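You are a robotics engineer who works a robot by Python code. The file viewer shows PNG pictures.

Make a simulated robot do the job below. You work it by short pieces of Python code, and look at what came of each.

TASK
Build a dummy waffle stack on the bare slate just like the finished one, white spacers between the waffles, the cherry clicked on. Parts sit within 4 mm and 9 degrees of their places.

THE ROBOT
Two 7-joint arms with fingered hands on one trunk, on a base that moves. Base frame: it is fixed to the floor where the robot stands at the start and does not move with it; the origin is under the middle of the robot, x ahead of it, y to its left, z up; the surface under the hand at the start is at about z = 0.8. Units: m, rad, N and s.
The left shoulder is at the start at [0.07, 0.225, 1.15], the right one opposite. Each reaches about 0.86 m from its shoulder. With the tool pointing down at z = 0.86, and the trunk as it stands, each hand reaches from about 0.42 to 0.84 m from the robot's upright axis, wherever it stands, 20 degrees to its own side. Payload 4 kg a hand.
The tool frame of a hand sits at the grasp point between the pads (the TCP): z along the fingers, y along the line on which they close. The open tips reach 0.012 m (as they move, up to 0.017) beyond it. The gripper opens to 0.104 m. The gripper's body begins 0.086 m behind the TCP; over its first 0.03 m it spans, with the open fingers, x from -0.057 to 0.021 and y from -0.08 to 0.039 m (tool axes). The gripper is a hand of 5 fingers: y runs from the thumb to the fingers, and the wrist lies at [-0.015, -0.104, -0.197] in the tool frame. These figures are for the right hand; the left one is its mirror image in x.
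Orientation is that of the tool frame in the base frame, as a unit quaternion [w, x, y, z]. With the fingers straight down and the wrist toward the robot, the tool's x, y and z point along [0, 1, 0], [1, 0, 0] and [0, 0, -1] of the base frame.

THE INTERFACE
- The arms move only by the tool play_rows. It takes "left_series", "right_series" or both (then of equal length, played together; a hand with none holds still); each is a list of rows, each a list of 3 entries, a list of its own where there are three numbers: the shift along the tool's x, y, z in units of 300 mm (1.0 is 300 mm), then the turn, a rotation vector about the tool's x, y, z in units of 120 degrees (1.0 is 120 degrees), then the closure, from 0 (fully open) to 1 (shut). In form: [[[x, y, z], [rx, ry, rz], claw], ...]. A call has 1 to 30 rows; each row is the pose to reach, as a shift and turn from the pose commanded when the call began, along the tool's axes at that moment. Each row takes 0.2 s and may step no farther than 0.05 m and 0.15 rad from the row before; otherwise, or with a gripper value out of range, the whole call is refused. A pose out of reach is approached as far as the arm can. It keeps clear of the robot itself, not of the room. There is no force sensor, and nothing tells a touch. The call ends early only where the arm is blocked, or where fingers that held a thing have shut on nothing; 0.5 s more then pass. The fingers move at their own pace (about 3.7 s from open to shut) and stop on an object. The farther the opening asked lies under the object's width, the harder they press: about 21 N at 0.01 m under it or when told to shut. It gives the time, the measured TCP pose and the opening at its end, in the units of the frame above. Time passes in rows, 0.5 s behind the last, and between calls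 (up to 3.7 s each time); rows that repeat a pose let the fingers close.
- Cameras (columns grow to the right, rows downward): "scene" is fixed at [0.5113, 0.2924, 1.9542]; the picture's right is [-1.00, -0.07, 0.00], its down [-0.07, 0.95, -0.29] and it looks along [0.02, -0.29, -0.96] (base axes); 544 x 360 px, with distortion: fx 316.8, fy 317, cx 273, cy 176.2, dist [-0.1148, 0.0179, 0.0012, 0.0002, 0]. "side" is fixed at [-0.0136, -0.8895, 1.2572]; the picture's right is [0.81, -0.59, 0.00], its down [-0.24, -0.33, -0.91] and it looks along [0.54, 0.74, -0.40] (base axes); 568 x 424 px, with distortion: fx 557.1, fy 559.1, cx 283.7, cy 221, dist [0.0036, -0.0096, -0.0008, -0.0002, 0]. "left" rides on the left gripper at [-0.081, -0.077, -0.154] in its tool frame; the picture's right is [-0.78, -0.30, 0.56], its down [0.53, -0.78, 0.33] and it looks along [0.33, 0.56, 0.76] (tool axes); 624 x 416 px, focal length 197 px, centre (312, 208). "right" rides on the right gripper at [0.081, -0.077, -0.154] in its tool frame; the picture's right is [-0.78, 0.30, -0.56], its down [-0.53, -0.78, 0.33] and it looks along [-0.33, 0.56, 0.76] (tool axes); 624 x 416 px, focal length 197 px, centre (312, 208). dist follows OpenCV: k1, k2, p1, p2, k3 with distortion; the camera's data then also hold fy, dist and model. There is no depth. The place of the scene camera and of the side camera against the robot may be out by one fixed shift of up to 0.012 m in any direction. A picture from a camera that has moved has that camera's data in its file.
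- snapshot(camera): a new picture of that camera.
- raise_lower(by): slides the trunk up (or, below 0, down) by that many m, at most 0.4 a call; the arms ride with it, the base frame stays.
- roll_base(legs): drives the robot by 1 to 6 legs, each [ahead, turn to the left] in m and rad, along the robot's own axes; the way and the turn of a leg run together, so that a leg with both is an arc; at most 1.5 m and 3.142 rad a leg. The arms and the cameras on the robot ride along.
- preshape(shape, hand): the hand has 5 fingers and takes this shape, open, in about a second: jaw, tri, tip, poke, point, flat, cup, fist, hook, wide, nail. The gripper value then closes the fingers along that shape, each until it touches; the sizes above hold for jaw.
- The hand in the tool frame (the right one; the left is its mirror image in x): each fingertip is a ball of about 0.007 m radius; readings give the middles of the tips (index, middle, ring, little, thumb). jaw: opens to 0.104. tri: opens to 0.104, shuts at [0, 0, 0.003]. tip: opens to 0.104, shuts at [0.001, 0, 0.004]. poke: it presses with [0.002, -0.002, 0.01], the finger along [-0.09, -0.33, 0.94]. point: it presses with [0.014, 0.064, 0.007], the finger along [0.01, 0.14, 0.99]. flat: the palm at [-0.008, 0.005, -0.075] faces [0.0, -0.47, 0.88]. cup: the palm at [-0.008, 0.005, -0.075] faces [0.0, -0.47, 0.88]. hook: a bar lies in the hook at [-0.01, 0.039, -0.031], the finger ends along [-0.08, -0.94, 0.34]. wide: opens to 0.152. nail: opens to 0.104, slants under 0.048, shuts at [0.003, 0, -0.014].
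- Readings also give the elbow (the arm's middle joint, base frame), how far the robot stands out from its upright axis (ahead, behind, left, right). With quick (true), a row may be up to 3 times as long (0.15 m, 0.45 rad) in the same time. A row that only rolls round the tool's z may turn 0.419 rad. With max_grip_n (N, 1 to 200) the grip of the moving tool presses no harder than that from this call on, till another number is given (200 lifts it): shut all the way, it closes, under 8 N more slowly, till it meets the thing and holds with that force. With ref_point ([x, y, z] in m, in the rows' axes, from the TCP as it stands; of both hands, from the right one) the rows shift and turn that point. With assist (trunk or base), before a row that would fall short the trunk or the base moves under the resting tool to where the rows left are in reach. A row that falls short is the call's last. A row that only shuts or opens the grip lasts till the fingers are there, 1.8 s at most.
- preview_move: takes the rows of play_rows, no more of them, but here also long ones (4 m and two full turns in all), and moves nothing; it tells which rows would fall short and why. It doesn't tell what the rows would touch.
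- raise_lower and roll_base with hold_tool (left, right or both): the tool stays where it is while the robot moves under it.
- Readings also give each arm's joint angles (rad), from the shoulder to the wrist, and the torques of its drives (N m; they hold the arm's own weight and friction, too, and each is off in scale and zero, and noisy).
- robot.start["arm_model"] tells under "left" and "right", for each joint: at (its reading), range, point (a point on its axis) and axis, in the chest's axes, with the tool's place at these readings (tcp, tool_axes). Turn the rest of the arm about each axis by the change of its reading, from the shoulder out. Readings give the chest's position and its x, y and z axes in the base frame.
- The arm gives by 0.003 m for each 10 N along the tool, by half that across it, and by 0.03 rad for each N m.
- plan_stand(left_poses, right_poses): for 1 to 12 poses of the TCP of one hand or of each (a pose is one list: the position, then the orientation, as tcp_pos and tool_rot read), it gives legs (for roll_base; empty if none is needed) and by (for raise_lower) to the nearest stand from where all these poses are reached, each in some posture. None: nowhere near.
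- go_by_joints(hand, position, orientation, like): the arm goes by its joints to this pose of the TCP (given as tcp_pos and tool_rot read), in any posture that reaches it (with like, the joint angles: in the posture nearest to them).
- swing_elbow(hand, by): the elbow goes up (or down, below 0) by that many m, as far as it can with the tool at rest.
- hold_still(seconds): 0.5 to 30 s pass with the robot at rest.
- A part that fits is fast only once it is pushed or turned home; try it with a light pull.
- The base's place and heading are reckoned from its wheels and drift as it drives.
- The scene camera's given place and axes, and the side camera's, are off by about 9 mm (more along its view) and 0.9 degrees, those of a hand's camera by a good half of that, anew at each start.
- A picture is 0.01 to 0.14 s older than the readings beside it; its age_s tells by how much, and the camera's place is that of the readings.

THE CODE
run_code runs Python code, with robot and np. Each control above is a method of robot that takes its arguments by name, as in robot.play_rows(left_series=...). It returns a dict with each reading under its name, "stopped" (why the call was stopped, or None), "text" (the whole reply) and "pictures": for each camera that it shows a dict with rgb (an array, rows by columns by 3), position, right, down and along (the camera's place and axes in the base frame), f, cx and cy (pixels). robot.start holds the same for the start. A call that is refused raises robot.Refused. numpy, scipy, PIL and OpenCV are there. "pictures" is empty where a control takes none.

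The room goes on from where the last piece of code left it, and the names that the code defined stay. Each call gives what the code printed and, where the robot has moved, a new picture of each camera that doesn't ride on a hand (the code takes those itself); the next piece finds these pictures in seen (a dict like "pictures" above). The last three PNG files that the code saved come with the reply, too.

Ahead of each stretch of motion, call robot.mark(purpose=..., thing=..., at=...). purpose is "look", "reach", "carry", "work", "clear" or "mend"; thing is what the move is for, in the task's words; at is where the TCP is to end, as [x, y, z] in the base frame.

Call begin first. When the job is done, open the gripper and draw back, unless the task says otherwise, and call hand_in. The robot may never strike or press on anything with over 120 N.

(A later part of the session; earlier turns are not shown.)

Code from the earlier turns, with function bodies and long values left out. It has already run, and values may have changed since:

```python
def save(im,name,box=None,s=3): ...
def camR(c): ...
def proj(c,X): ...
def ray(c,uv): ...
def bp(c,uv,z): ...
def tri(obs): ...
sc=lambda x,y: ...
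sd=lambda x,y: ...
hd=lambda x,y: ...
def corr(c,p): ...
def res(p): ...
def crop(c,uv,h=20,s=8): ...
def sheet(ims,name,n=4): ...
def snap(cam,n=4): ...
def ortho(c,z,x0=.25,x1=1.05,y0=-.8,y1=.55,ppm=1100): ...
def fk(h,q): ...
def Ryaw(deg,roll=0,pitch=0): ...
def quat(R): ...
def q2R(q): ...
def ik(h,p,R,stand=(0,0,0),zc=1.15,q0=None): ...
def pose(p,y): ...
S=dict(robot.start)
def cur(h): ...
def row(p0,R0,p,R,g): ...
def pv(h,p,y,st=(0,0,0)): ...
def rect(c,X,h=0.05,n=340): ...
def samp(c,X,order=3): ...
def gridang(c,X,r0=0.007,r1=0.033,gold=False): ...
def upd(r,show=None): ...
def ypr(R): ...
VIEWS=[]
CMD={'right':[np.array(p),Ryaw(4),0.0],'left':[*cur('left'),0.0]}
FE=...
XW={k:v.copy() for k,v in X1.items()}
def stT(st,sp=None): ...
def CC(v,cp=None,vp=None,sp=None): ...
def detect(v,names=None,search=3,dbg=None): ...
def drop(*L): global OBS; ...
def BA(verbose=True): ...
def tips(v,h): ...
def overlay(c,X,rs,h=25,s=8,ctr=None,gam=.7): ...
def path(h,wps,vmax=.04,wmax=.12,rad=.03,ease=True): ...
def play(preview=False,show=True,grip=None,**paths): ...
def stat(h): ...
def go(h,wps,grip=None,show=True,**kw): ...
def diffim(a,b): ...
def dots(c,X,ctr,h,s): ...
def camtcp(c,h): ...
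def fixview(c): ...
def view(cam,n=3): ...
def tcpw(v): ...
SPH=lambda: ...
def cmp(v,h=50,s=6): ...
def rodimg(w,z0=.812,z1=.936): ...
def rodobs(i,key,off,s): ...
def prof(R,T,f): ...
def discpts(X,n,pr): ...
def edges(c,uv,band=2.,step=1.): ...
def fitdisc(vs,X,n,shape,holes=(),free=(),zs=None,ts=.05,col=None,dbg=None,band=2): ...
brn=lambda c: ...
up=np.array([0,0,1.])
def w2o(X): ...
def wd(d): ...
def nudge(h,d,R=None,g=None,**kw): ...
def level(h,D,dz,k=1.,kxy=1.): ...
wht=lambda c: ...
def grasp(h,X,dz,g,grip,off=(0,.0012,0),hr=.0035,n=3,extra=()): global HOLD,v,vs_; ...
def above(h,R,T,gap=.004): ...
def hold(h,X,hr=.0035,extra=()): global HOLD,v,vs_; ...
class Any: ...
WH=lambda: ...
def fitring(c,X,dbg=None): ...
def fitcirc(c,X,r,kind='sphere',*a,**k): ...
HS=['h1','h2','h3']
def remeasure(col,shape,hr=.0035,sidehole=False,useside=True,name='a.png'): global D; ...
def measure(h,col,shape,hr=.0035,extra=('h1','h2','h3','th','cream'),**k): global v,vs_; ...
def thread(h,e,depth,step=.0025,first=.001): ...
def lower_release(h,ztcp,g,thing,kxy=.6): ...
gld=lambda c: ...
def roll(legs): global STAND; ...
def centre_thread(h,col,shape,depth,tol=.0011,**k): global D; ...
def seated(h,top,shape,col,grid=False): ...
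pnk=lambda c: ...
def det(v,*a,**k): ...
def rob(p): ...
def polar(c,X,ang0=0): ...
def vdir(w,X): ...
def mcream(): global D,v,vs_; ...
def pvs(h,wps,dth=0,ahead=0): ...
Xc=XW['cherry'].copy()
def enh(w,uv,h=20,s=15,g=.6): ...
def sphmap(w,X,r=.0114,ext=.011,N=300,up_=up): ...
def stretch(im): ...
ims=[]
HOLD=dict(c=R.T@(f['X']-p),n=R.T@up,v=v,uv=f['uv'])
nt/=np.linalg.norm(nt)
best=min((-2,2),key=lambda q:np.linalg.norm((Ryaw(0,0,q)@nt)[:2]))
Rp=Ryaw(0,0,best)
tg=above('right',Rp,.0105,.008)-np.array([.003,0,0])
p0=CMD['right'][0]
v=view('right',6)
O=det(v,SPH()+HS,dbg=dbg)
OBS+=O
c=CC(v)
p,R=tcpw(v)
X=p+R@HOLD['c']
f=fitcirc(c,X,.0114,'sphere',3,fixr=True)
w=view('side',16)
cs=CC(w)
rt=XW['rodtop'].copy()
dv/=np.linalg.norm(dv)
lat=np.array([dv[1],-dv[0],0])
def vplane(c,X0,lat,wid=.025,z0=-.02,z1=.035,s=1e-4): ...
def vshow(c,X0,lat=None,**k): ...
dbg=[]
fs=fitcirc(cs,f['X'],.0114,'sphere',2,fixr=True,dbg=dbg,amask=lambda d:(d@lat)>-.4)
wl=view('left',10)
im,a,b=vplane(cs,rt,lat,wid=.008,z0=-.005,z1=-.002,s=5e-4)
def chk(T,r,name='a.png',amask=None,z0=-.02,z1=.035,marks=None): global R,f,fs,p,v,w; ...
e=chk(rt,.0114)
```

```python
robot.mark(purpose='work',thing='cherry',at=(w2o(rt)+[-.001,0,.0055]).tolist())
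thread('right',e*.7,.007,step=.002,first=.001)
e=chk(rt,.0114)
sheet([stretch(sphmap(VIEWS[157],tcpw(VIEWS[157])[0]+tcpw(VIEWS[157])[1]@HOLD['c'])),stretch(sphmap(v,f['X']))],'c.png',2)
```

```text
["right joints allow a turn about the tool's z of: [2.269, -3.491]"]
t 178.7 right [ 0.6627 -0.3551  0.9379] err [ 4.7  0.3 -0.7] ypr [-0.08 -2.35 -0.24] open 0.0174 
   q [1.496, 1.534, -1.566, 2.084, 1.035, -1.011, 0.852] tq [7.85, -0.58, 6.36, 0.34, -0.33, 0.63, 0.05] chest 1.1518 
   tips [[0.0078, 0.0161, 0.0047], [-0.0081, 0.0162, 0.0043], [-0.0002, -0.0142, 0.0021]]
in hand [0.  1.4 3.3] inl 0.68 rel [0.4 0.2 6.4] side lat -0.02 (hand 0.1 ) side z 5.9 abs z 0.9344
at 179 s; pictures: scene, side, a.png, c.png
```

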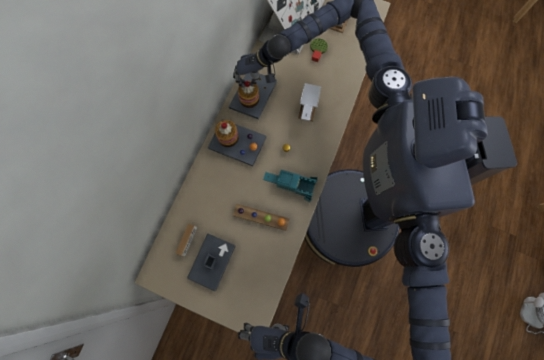

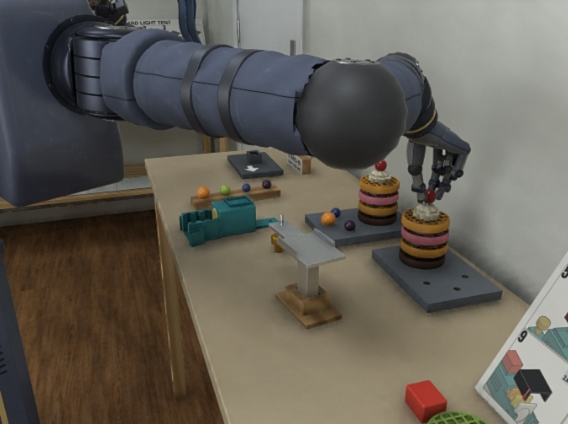

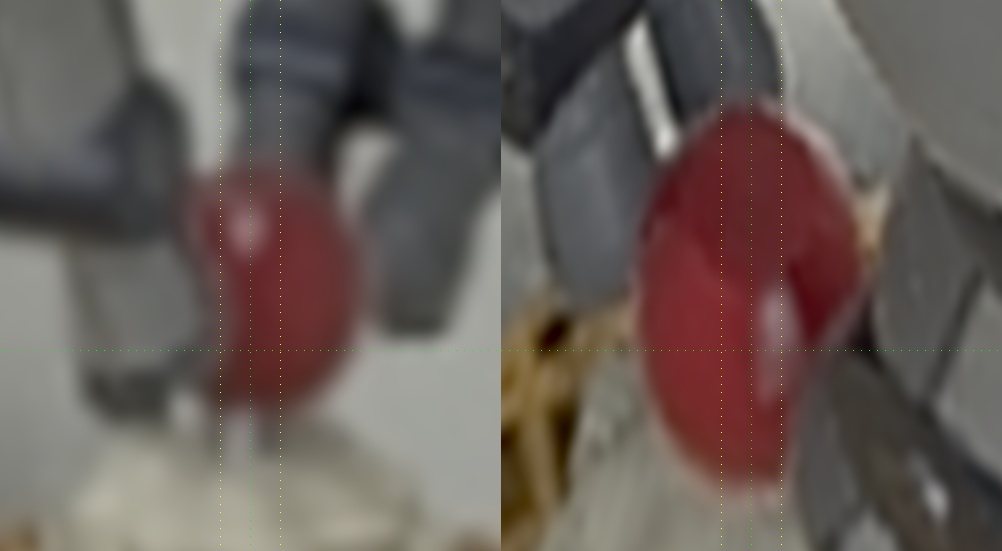

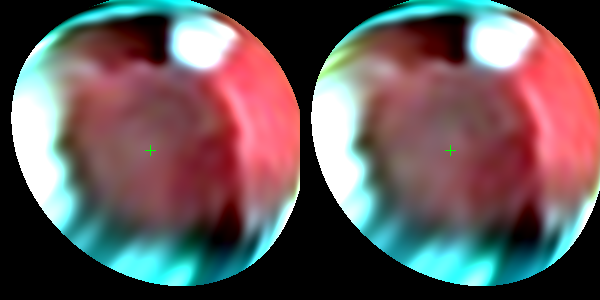

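```python
p0,R0,g=CMD['right']
play(right=[(p0-[0,0,z],R0,1.0) for z in (.001,.0025,.004,.0055,.007)],grip=15)
e=chk(rt,.0114)
sheet([stretch(sphmap(VIEWS[157],tcpw(VIEWS[157])[0]+tcpw(VIEWS[157])[1]@HOLD['c'])),stretch(sphmap(v,f['X']))],'c.png',2)
```

```text
["right joints allow a turn about the tool's z of: [2.269, -3.491]"]
t 179.9 right [ 0.6617 -0.3549  0.9322] err [3.7 0.5 0.6] ypr [ 0.01 -2.51 -0.24] open 0.0172 
   q [1.484, 1.536, -1.571, 2.086, 1.019, -0.995, 0.86] tq [5.44, -0.64, 4.22, 0.99, 0.11, 0.23, 0.05] chest 1.1531 
   tips [[0.0081, 0.015, 0.0047], [-0.0091, 0.0154, 0.0032], [0.0005, -0.0153, 0.0018]]
in hand [-0.1  1.7  3.1] inl 0.76 rel [0.5 0.2 2.3] side lat -0.24 (hand 0.22 ) side z 1.2 abs z 0.9303
at 180 s; pictures: scene, side, a.png, c.png
```

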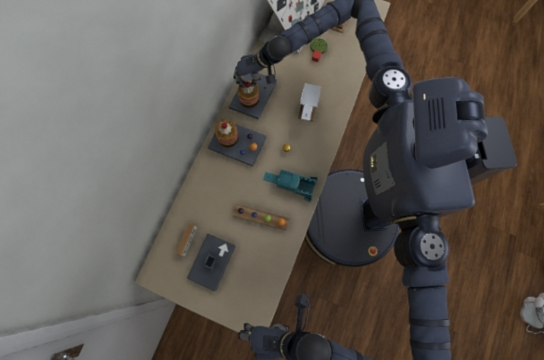

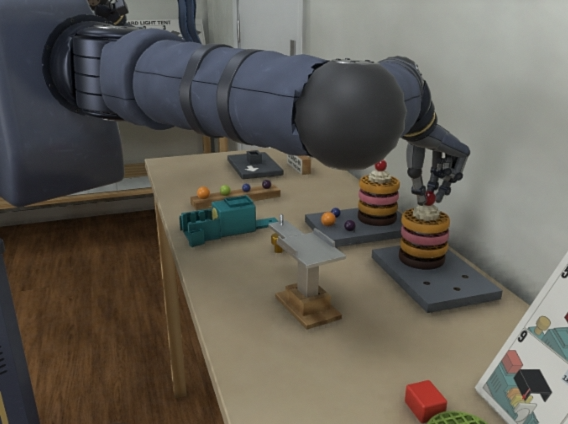

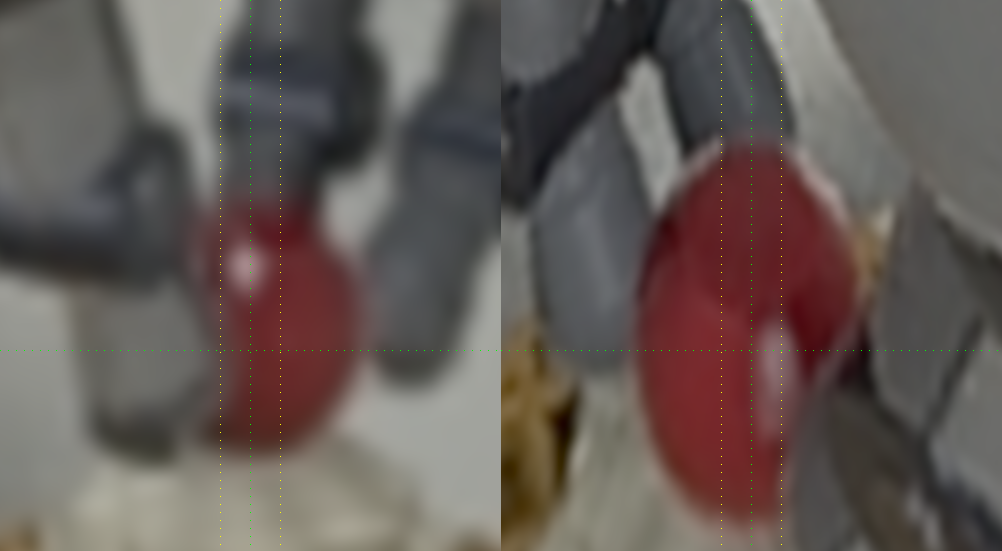

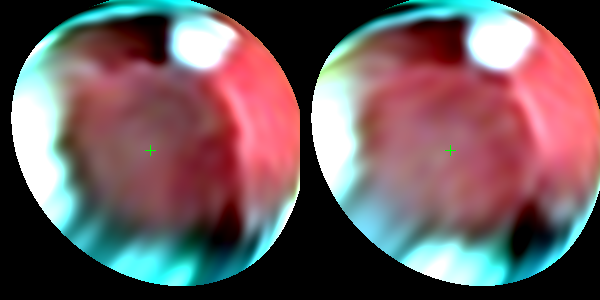

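```python
p1,R0,g=CMD['right'];v_a,w_a=v,w
play(right=[(p1-[0,0,z],R0,1.0) for z in (.0012,.0024,.0035)])
e=chk(rt,.0114)
sheet([crop(w_a,(428,200),25,10),crop(w,(428,200),25,10)],'c.png',2)
```

```text
["right joints allow a turn about the tool's z of: [2.269, -3.491]"]
t 180.8 right [ 0.6632 -0.355   0.9324] err [5.2 0.4 4.3] ypr [ 0.16 -2.84 -0.09] open 0.0174 
   q [1.48, 1.534, -1.571, 2.084, 1.011, -0.99, 0.866] tq [3.73, -1.33, 2.6, 0.59, 0.39, 0.04, 0.02] chest 1.1528 
   tips [[0.0087, 0.0144, 0.0046], [-0.0089, 0.0144, 0.0027], [0.0005, -0.0153, 0.0018]]
in hand [-0.5  1.8  2.8] inl 0.72 rel [ 0.9 -0.3  1.8] side lat -0.27 (hand 0.79 ) side z 1.2 abs z 0.9298
at 181 s; pictures: scene, side, a.png, c.png
```

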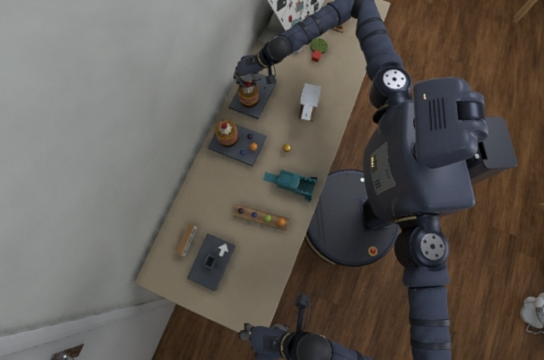

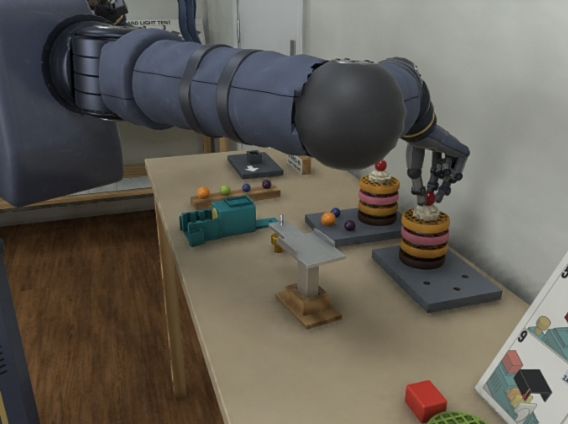

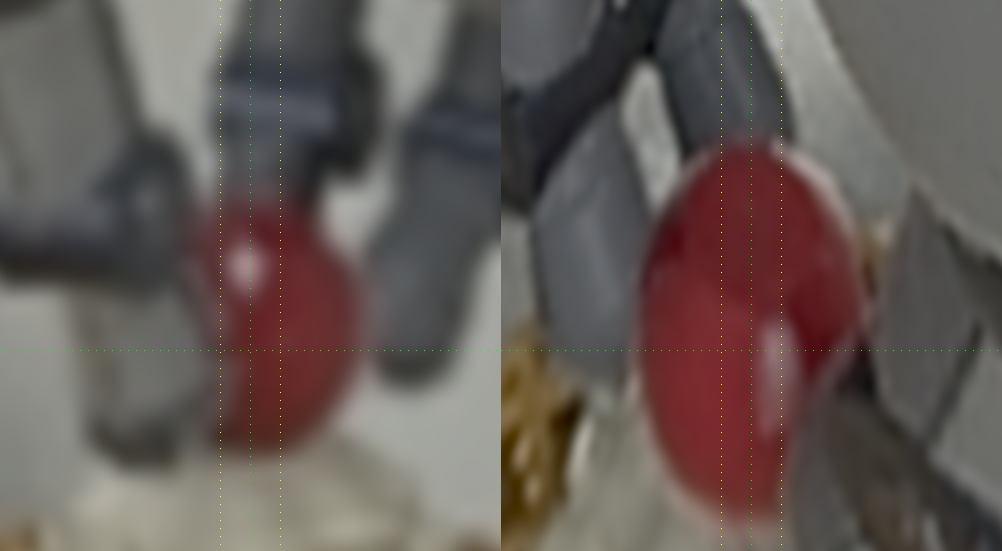

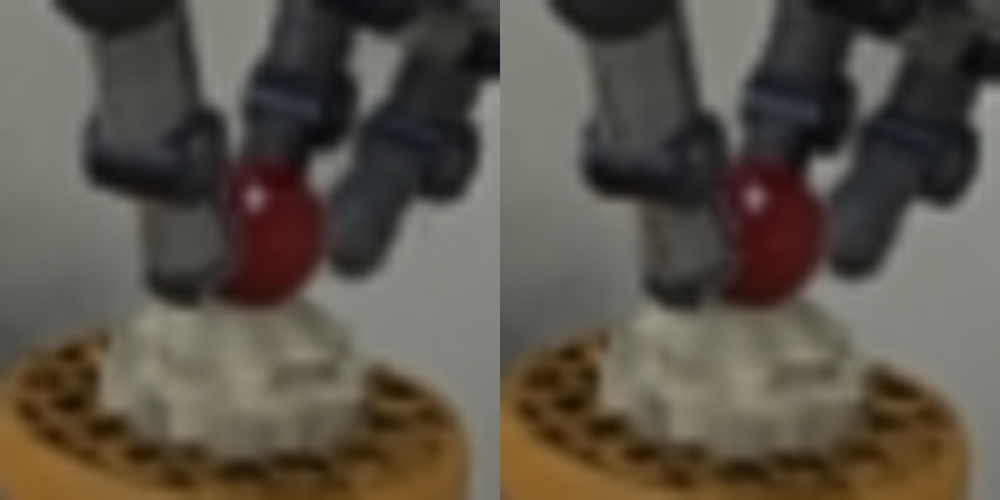

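```python
p2,R0,g=CMD['right'];v_b,w_b=v,w
play(right=[(p2+[0,0,z],R0,1.0) for z in (.003,.006,.008,.0095)],grip=8)
e=chk(rt,.0114)
sheet([crop(w_b,(428,200),25,10),crop(w,(428,200),25,10)],'c.png',2)
```

```text
["right joints allow a turn about the tool's z of: [2.269, -3.491]"]
t 182.6 right [ 0.6626 -0.3553  0.9357] err [ 4.6  0.1 -1.9] ypr [ 0.17 -2.19 -0.25] open 0.0154 
   q [1.485, 1.532, -1.56, 2.082, 1.03, -1.007, 0.853] tq [9.9, -0.25, 7.88, 0.05, -0.55, 0.63, 0.04] chest 1.1514 
   tips [[0.0085, 0.0155, 0.004], [-0.009, 0.0145, 0.0039], [0.0006, -0.0163, 0.0029]]
in hand [-0.   0.9  3.5] inl 0.68 rel [0.2 0.2 3.2] side lat -0.28 (hand -0.03 ) side z 1.4 abs z 0.9312
at 183 s; pictures: scene, side, a.png, c.png
```

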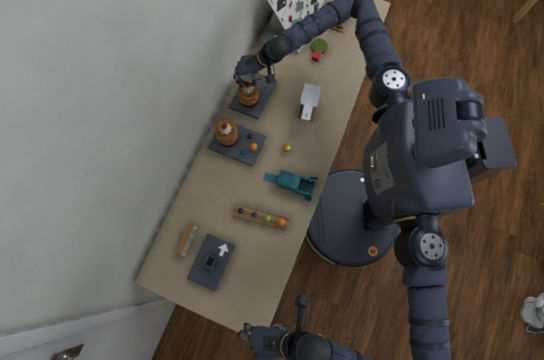

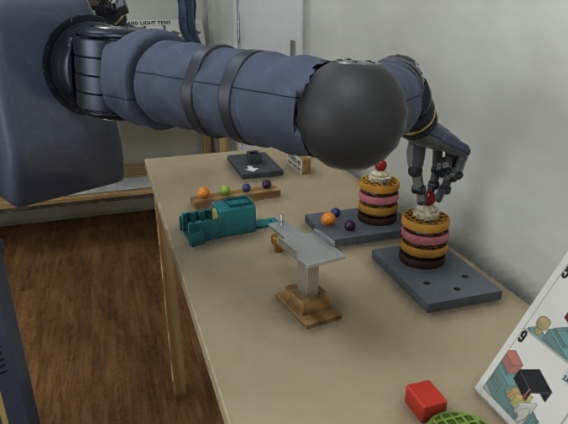

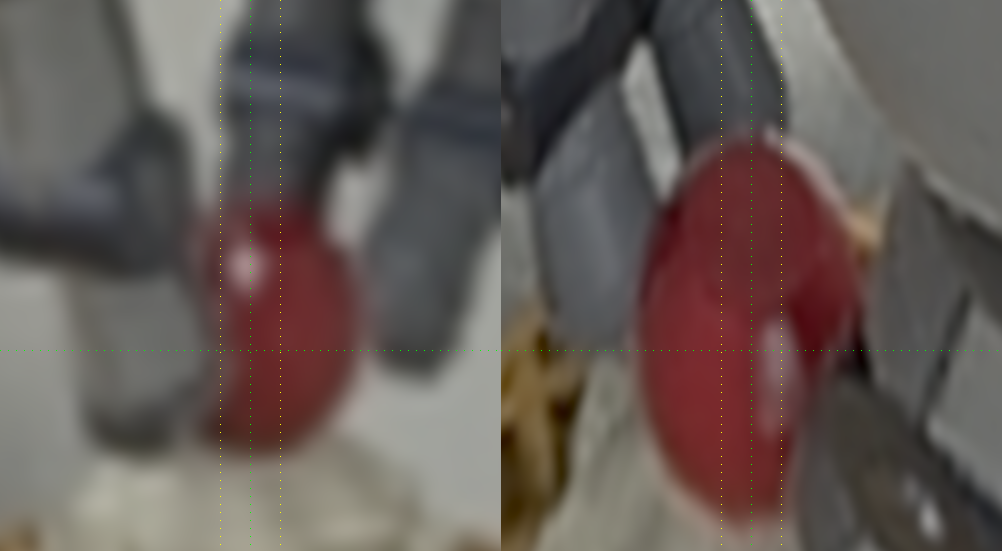

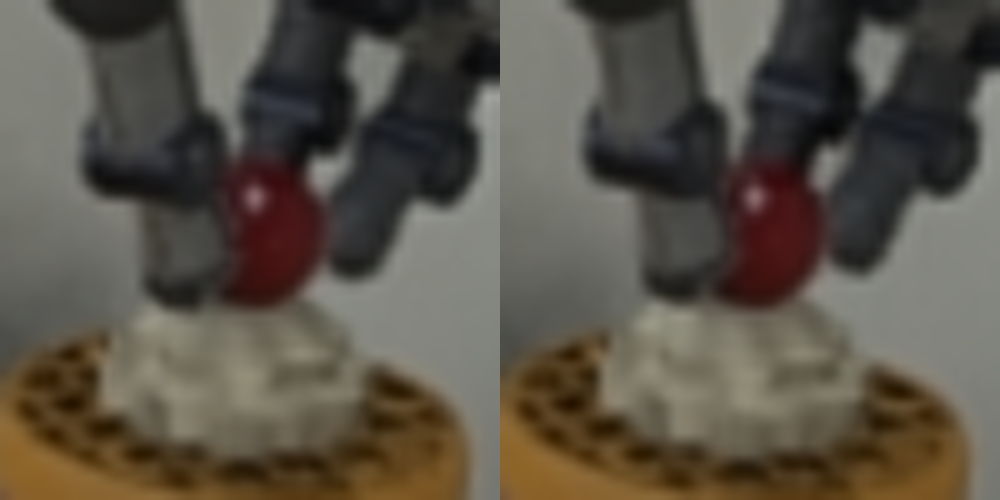

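```python
p3,R0,g=CMD['right']
play(right=[(p3+[0,0,.0016],R0,1.0)])
e=chk(rt,.0114)
sheet([crop(w_b,(428,200),25,10),crop(w,(428,200),25,10)],'c.png',2)
```

```text
["right joints allow a turn about the tool's z of: [2.269, -3.491]"]
t 183.7 right [ 0.664  -0.3558  0.9384] err [ 6.  -0.4 -0.8] ypr [ 0.   -2.35 -0.24] open 0.0152 
   q [1.487, 1.534, -1.555, 2.084, 1.035, -1.011, 0.85] tq [7.58, 0.14, 6.19, 0.69, -0.36, 0.52, 0.08] chest 1.1515 
   tips [[0.0091, 0.0147, 0.0042], [-0.0088, 0.0142, 0.004], [0.0006, -0.0163, 0.0029]]
in hand [-0.2  0.3  3.8] inl 0.68 rel [-0.4 -0.1  6.4] side lat 0.36 (hand -0.16 ) side z 5.8 abs z 0.9344
at 184 s; pictures: scene, side, a.png, c.png
```

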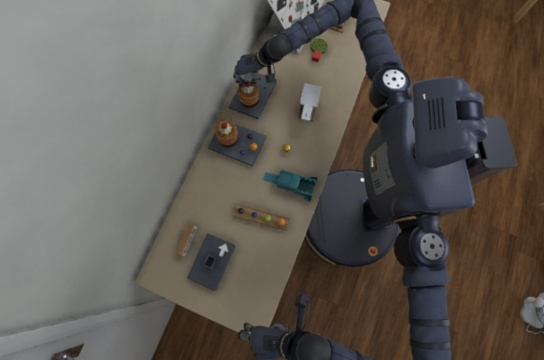

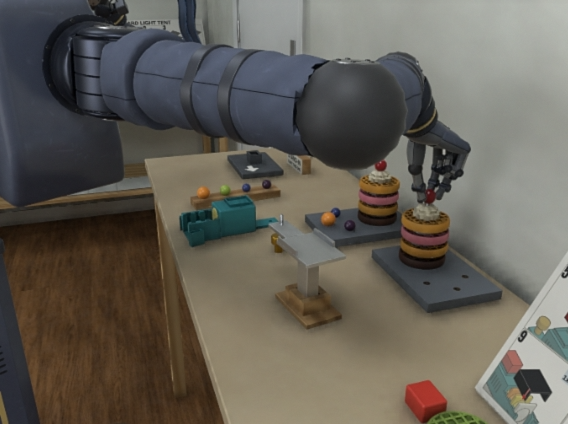

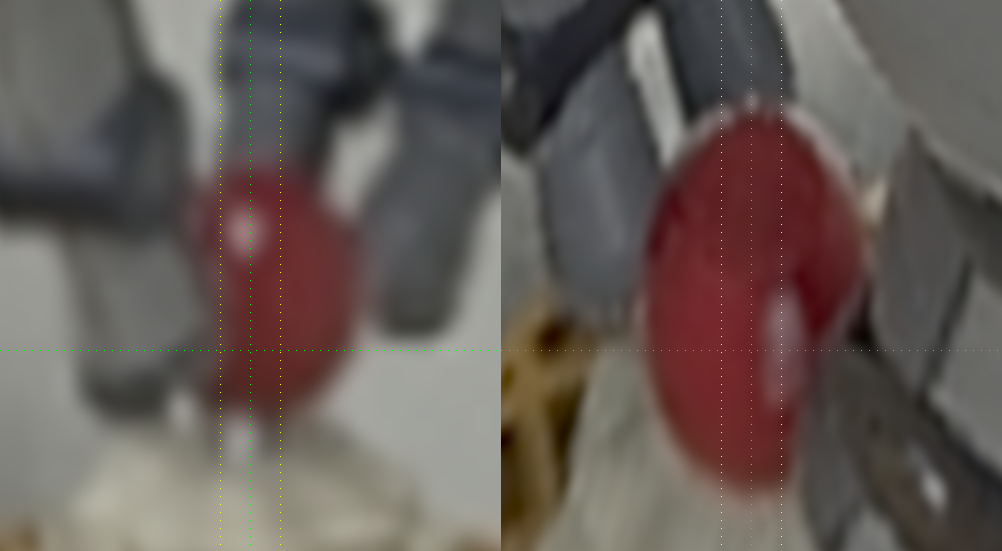

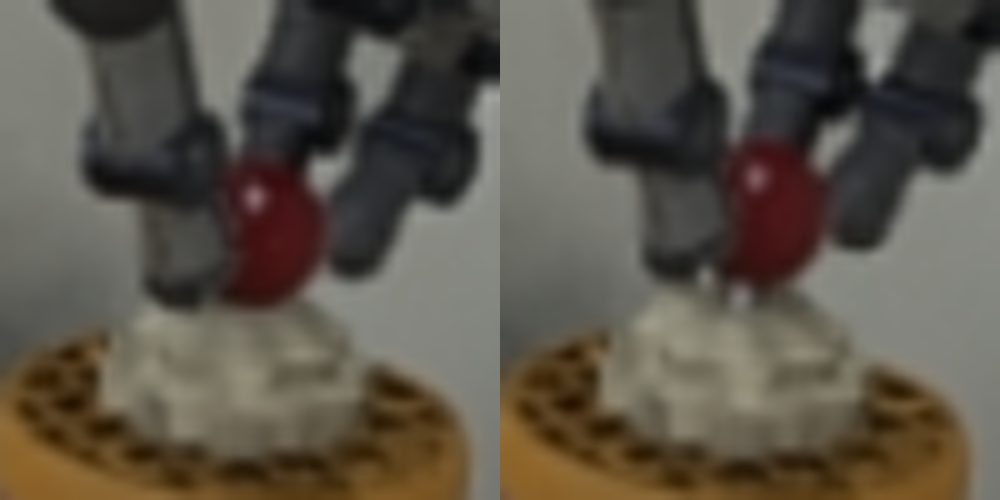

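```python
robot.mark(purpose='work',thing='cherry',at=(w2o(rt)+[-.001,0,.0055]).tolist())
p4,R0,g=CMD['right']
play(right=[(p4+[0,0,z],R0,1.0) for z in (.003,.007,.012,.015,.013,.010,.008)])
e=chk(rt,.0114)
HOLD['c']=R.T@(f['X']-p)
sheet([stretch(sphmap(VIEWS[157],tcpw(VIEWS[157])[0]+tcpw(VIEWS[157])[1]@np.array([0,.0013,.0033]))),stretch(sphmap(v,f['X']))],'c.png',2)
```

```text
["right joints allow a turn about the tool's z of: [2.269, -3.491]"]
t 185.4 right [ 0.6625 -0.3549  0.9454] err [ 4.5  0.5 -1.8] ypr [ 0.   -2.27 -0.16] open 0.0152 
   q [1.494, 1.536, -1.536, 2.086, 1.056, -1.031, 0.836] tq [7.63, -0.91, 6.18, 0.17, -0.37, 0.63, 0.1] chest 1.1515 
   tips [[0.0091, 0.0147, 0.0042], [-0.0088, 0.0142, 0.004], [0.0006, -0.0163, 0.0029]]
in hand [-0.1  0.4  3.8] inl 0.69 rel [-0.5 -0.1 14.4] side lat -0.01 (hand -0.22 ) side z 13.3 abs z 0.9424
at 185 s; pictures: scene, side, a.png, c.png
```

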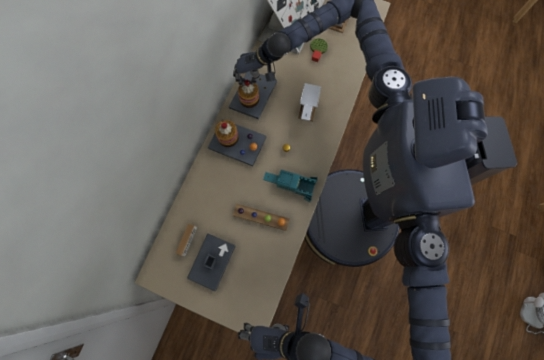

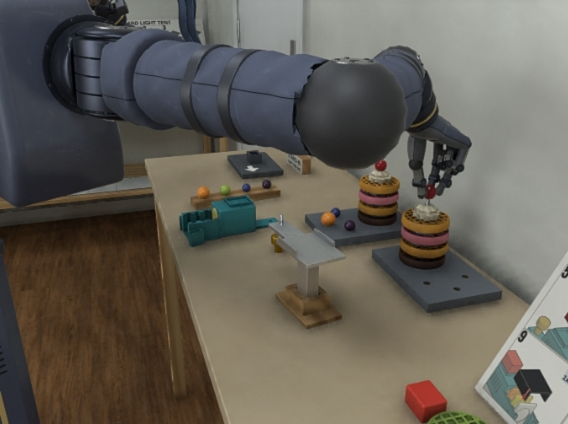

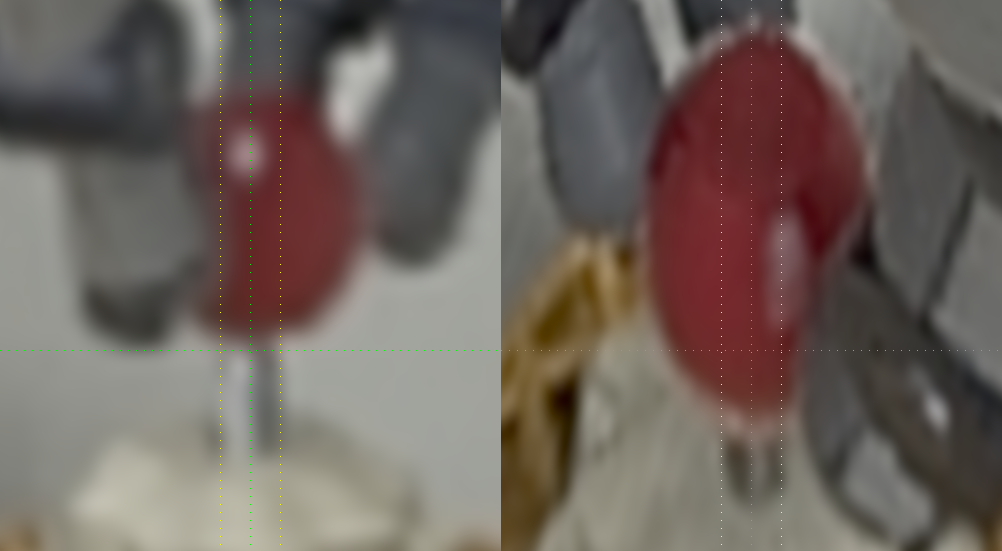

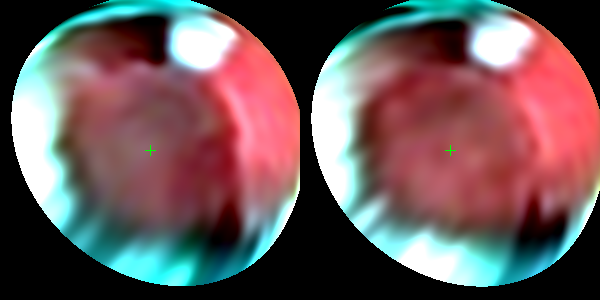

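```python
p5,R0,g=CMD['right'];p5=p5+wd([.0003,0,0])
play(right=[(p5-[0,0,z],R0,1.0) for z in (.002,.004,.0065,.009,.0115,.014,.016,.018,.02)],grip=17)
e=chk(rt,.0114);w_c=w
sheet([crop(w_b,(428,200),25,10),crop(w,(428,200),25,10)],'c.png',2)
print(p1,p2,p3,CMD['right'][0])
```

```text
["right joints allow a turn about the tool's z of: [2.269, -3.491]"]
t 187.5 right [ 0.6628 -0.3551  0.934 ] err [4.5 0.3 6.8] ypr [ 0.01 -2.84 -0.24] open 0.0135 
   q [1.463, 1.534, -1.55, 2.08, 1.014, -0.988, 0.862] tq [2.0, -0.95, 1.02, 0.28, 0.32, -0.34, 0.0] chest 1.1532 
   tips [[0.008, 0.0143, 0.0038], [-0.0088, 0.0142, 0.004], [-0.0001, -0.015, 0.0034]]
in hand [-0.1  1.1  3.4] inl 0.65 rel [0.3 0.1 2.7] side lat -0.36 (hand 0.1 ) side z 1.3 abs z 0.9307
[ 0.658  -0.3554  0.9316] [ 0.658  -0.3554  0.9281] [ 0.658  -0.3554  0.9376] [ 0.6583 -0.3554  0.9272]
at 188 s; pictures: scene, side, a.png, c.png
```

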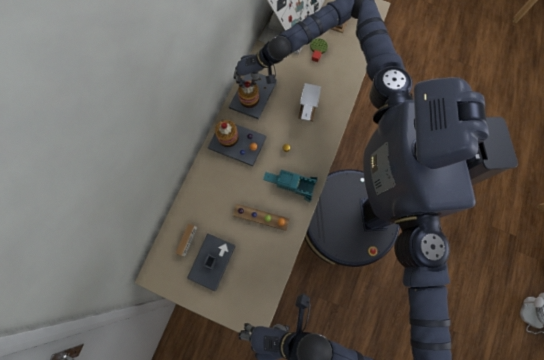

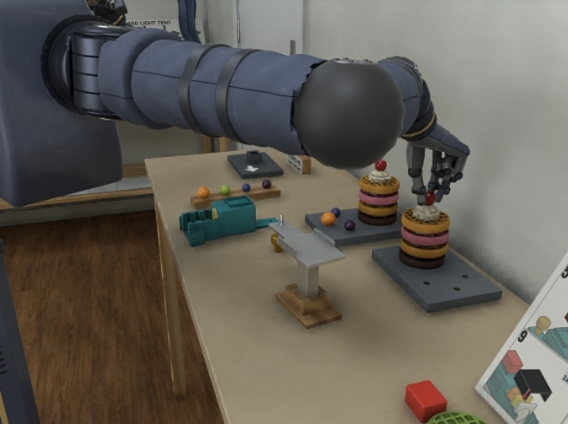

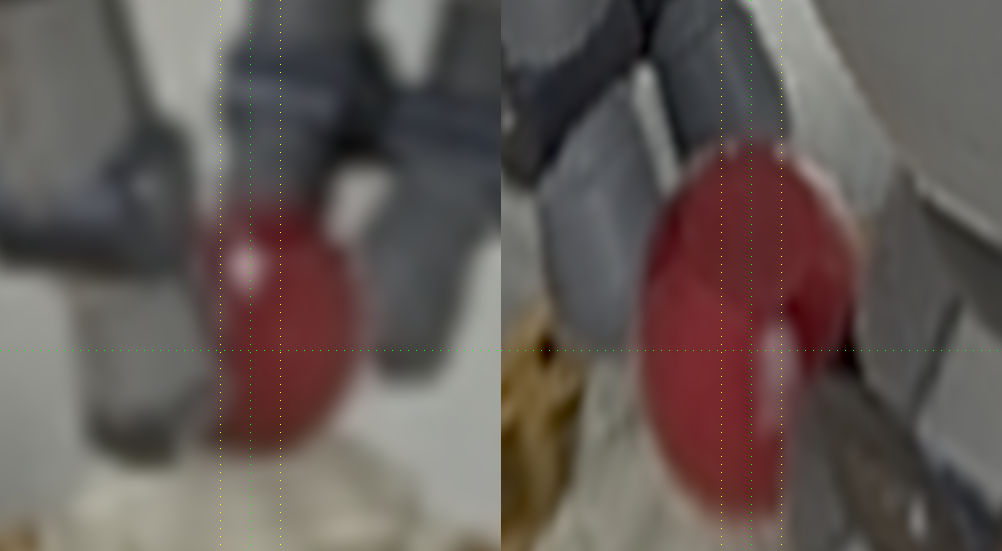

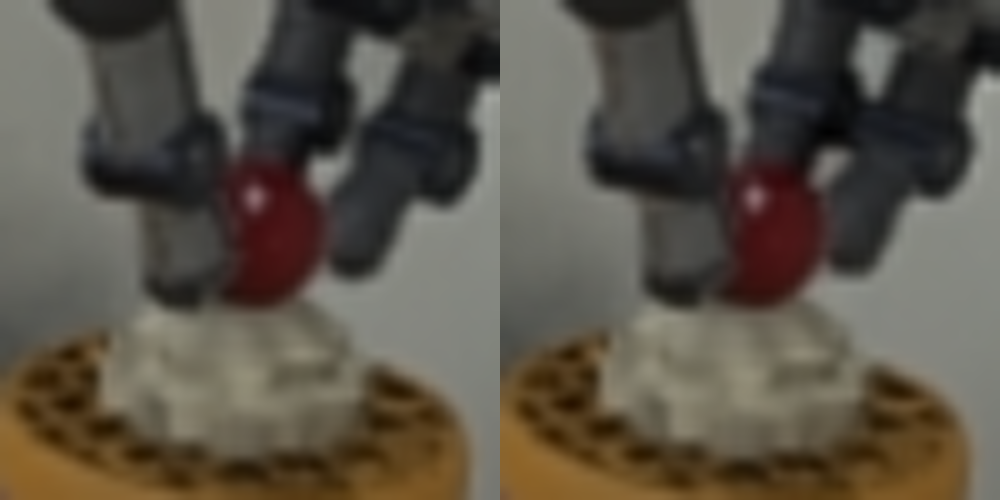

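```python
p6,R0,g=CMD['right']
play(right=[(p6+[0,0,z],R0,1.0) for z in (.003,.006,.0082,.0097)],grip=8)
e=chk(rt,.0114)
sheet([crop(w_c,(428,200),25,10),crop(w,(428,200),25,10)],'c.png',2)
def hl(w):
    im=w['rgb'][188:200,423:433,1].astype(float);k=np.unravel_index(im[2:-2,3:-2].argmax(),im[2:-2,3:-2].shape);k=(k[0]+2,k[1]+3)
    s=im[k[0]-2:k[0]+3,k[1]-1:k[1]+2];s=np.maximum(s-s.min()-8,0);return k[0]+(s.sum(1)*np.arange(-2,3)).sum()/s.sum()
print([round(hl(x),2) for x in (w_a,w_b,w_c,w)])
tk=[k for k in S if 'torq' in k and 'right' in k];print(tk)
print([robot.snapshot(camera='side').get(tk[0]) for i in range(4)])
```

```text
["right joints allow a turn about the tool's z of: [2.269, -3.491]"]
t 189.1 right [ 0.6643 -0.3548  0.9359] err [ 6.   0.6 -1. ] ypr [ 0.17 -2.19 -0.25] open 0.0136 
   q [1.466, 1.531, -1.541, 2.079, 1.031, -1.007, 0.852] tq [9.64, -0.3, 7.47, -0.14, -0.55, 0.71, 0.04] chest 1.1509 
   tips [[0.0093, 0.0137, 0.0037], [-0.0088, 0.0142, 0.004], [0.0006, -0.0167, 0.0033]]
in hand [0.1 0.2 4. ] inl 0.68 rel [0.2 0.4 3.3] side lat -0.3 (hand -0.24 ) side z 1.4 abs z 0.9313
[np.float64(6.26), np.float64(6.3), np.float64(6.21), np.float64(6.23)]
['right_joint torques']
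[None, None, None, None]
at 189 s; pictures: scene, side, a.png, c.png
```

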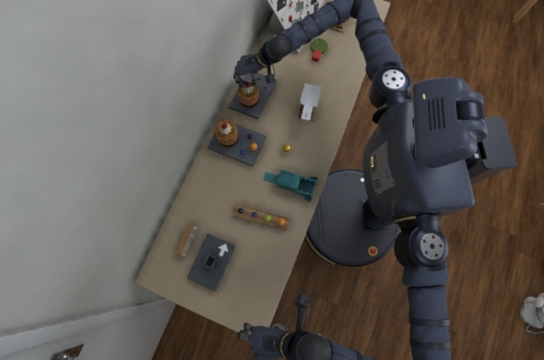

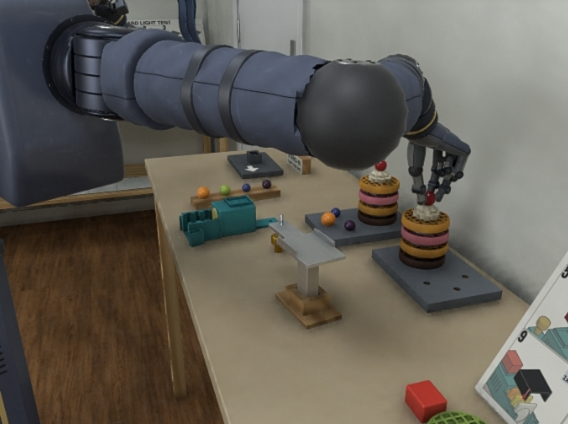

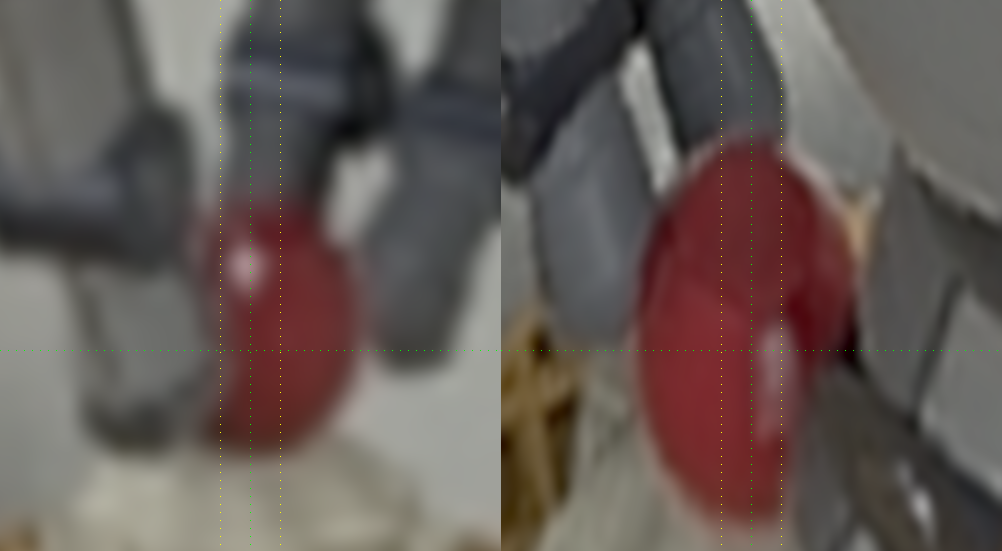

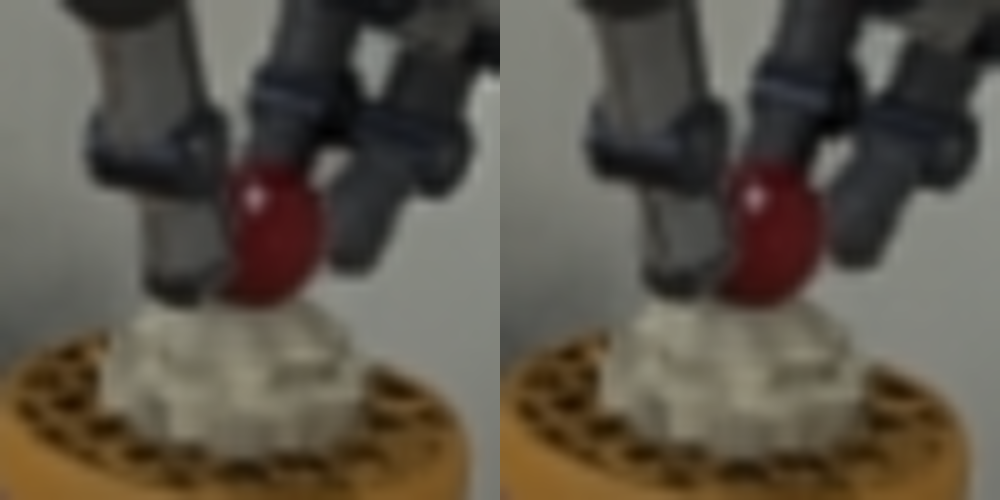

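```python
p7,R0,g=CMD['right']
robot.mark(purpose='clear',thing='cherry',at=(p7+[0,0,.05]).tolist())
play(right=[(p7-[0,0,.0025],R0,1.0),(p7-[0,0,.0025],R0,.66)])
w=view('side',8);print(hl(w))
def reach_berry(k,name,via,yaw=52,g=.66):
    global v,Xb,Rb,p,R,f
    Rb=Ryaw(yaw);Xb=XW[k].copy()
    tg=w2o(Xb+[0,0,.03])-Rb@np.array([0,.001,0])-np.array([.0035,.001,0])
    robot.mark(purpose='reach',thing=name,at=(w2o(Xb)+[0,0,.003]).tolist())
    go('right',via+[(tg+[0,-.02,.075],Ryaw(yaw-3),g),(tg,Rb,g)],rad=.035,grip=6)
    v=view('right');dbg=[];O=det(v,SPH(),dbg=dbg);print([o['k'] for o in O]);OBS.extend(O);BA(False)
    c=CC(v);p,R=tcpw(v);Xb=XW[k].copy();f=fitcirc(c,Xb,FE[k][1],'sphere',3,fixr=True);print(p,ypr(R),R.T@(Xb-p),R.T@(f['X']-p))
    sheet(dbg,'a.png',4);sheet([overlay(c,[Xb],[FE[k][1]],30,10),crop(c,(312,240),100,3)],'b.png',2)
print(S['right_opening'] if 'right_opening' in S else [k for k in S if 'right' in k])
sheet([crop(w_c,(428,200),25,10),crop(w,(428,200),25,10)],'c.png',2)
```

```text
["right joints allow a turn about the tool's z of: [2.269, -3.491]"]
t 190.9 right [ 0.6653 -0.3544  0.9338] err [ 7.   1.  -0.6] ypr [ 0.17 -2.27 -0.33] open 0.0334 
   q [1.463, 1.531, -1.543, 2.079, 1.026, -1.004, 0.855] tq [8.17, 0.26, 6.37, 0.46, -0.31, 0.53, 0.06] chest 1.1509 
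   tips [[0.0083, 0.0243, 0.0045], [-0.0094, 0.0257, 0.0038], [-0.0004, -0.0259, 0.003]]
1.1854014598540146
0.0334
at 191 s; pictures: scene, side, c.png
```

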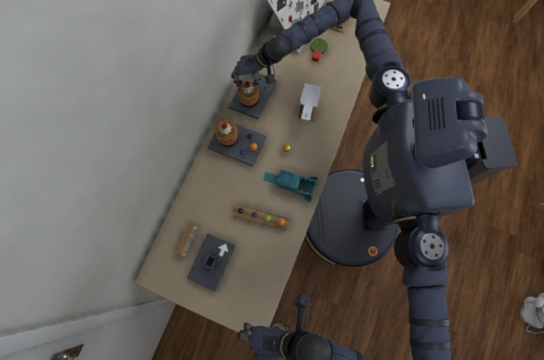

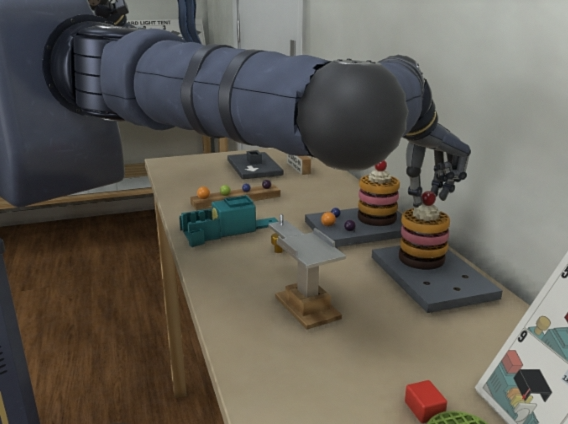

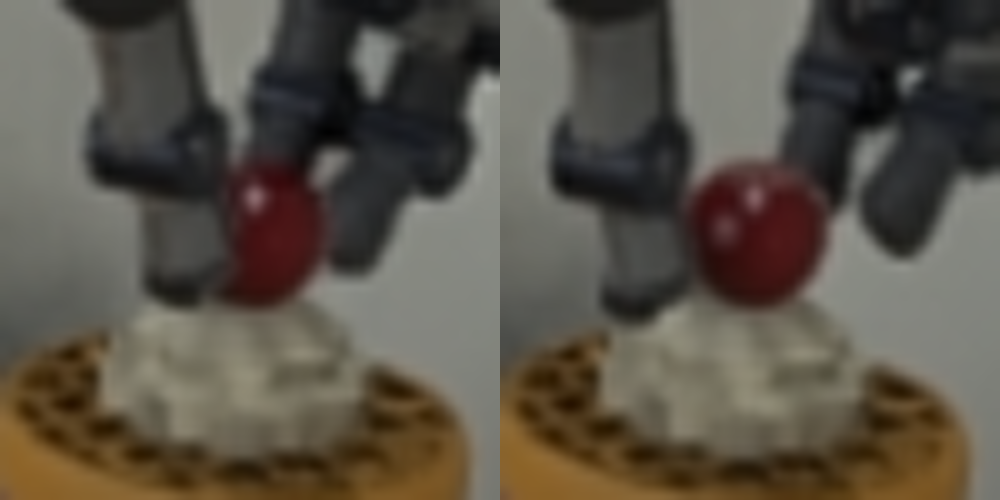

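```python
p0=CMD['right'][0]
reach_berry('pu','purple berry',[(p0+[0,0,.06],None,None),((.63,-.15,.995),Ryaw(22),None)])
```

```text
["right joints allow a turn about the tool's z of: [2.793, -2.269]"]
t 194.8 right [0.6502 0.0938 0.8592] err [2.4 0.7 1.4] ypr [51.93 -0.37 -0.36] open 0.0334 
   q [1.36, 0.414, -1.6, 1.705, 0.962, -0.944, 0.682] tq [17.59, -1.29, 6.84, 1.68, -0.12, 0.68, 0.02] chest 1.1509 
   tips [[0.0083, 0.0243, 0.0045], [-0.0094, 0.0257, 0.0038], [-0.0004, -0.0259, 0.003]]
['or', 'bl', 'pu', 'gr']
[0.6513 0.0956 0.8588] [52.15 -0.37 -0.35] [-0.002   0.0012  0.0312] [-0.002   0.0013  0.0311]
at 195 s; pictures: scene, side, a.png, b.png
```

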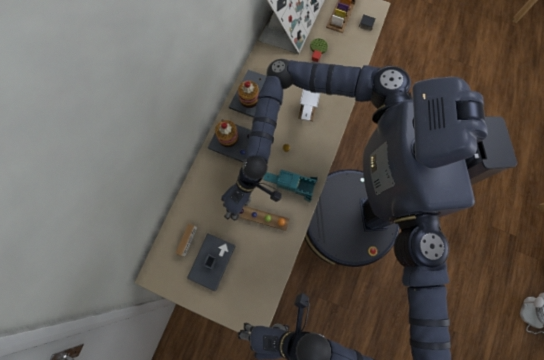

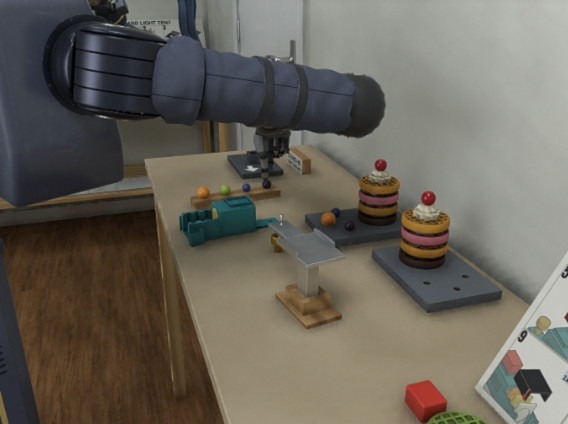

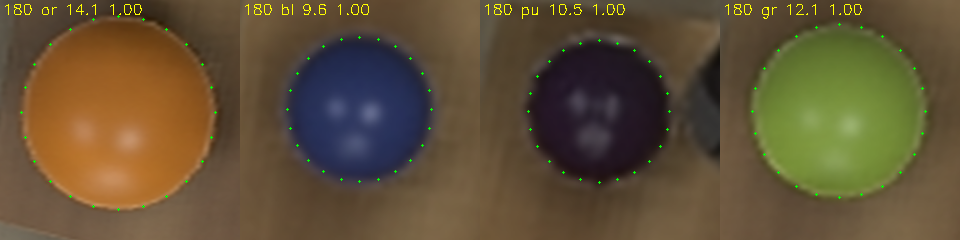

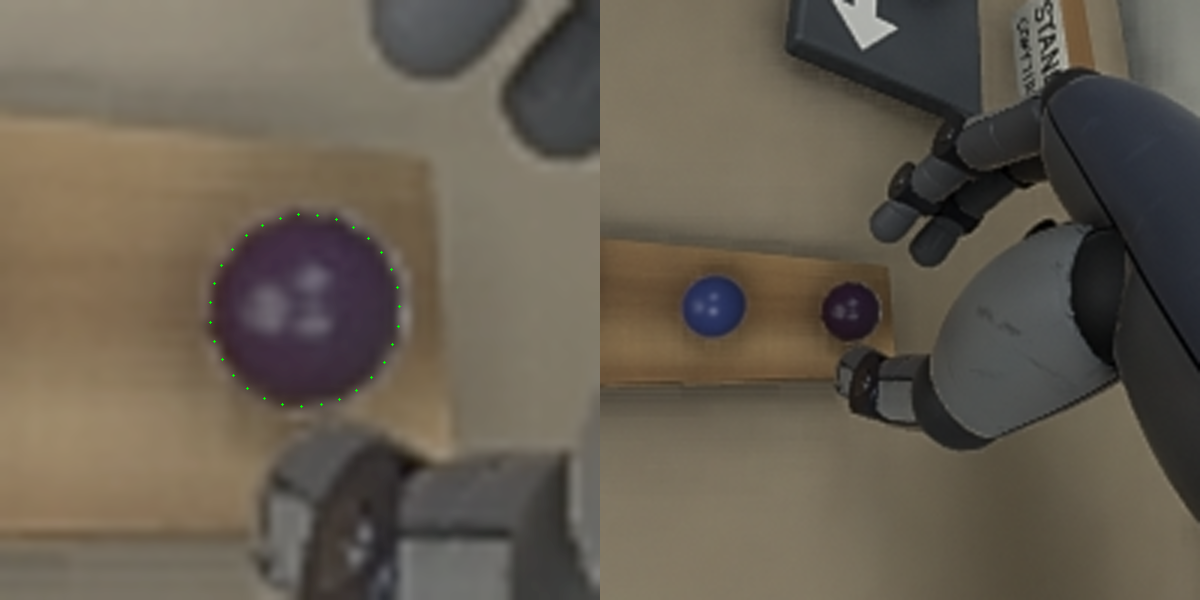

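```python
def around(k,g,dz=.0032,yo=.001,fr=(.5,.85,1),gain=1):
    global v,p,R,f
    p,R=tcpw(v);X=f['X'];pg=X-R@np.array([0,yo,0]);pg[2]=XW[k][2]+dz
    p0,R0,g0=CMD['right'];d=wd(pg-p)*gain;print('move',(d*1e3).round(1))
    play(right=[(p0+d*[min(1,a*1.5),min(1,a*1.5),a],R0,g0+(g-g0)*a) for a in fr])
    v=view('right');OBS.extend(det(v,[q for q in SPH() if q!=k]));BA(False)
    c=CC(v);p,R=tcpw(v);f=fitcirc(c,XW[k],FE[k][1],'sphere',3,fixr=True);print(p,ypr(R),R.T@(XW[k]-p),R.T@(f['X']-p),f['inl'])
    w=view('side');sheet([overlay(c,[XW[k]],[FE[k][1]],30,10),overlay(CC(w),[XW[k]],[FE[k][1]],30,10)],'b.png',2)
around('pu',.77)
```

```text
move [  2.   -1.  -27.9]
["right joints allow a turn about the tool's z of: [2.618, -2.094]"]
t 195.8 right [0.6528 0.092  0.8299] err [ 3.  -0.2  0.1] ypr [51.93 -0.37 -0.36] open 0.0249 
   q [1.307, 0.408, -1.616, 1.667, 0.916, -0.901, 0.674] tq [17.16, -1.79, 6.58, 2.22, -0.23, 0.56, 0.09] chest 1.1509 
   tips [[0.009, 0.0184, 0.0037], [-0.0092, 0.0201, 0.0026], [-0.0002, -0.0175, 0.0022]]
[0.655  0.0935 0.83  ] [52.13 -0.34 -0.32] [0.002  0.0008 0.0023] [0.0021 0.0009 0.0023] 0.6805555555555556
at 196 s; pictures: scene, side, b.png
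```

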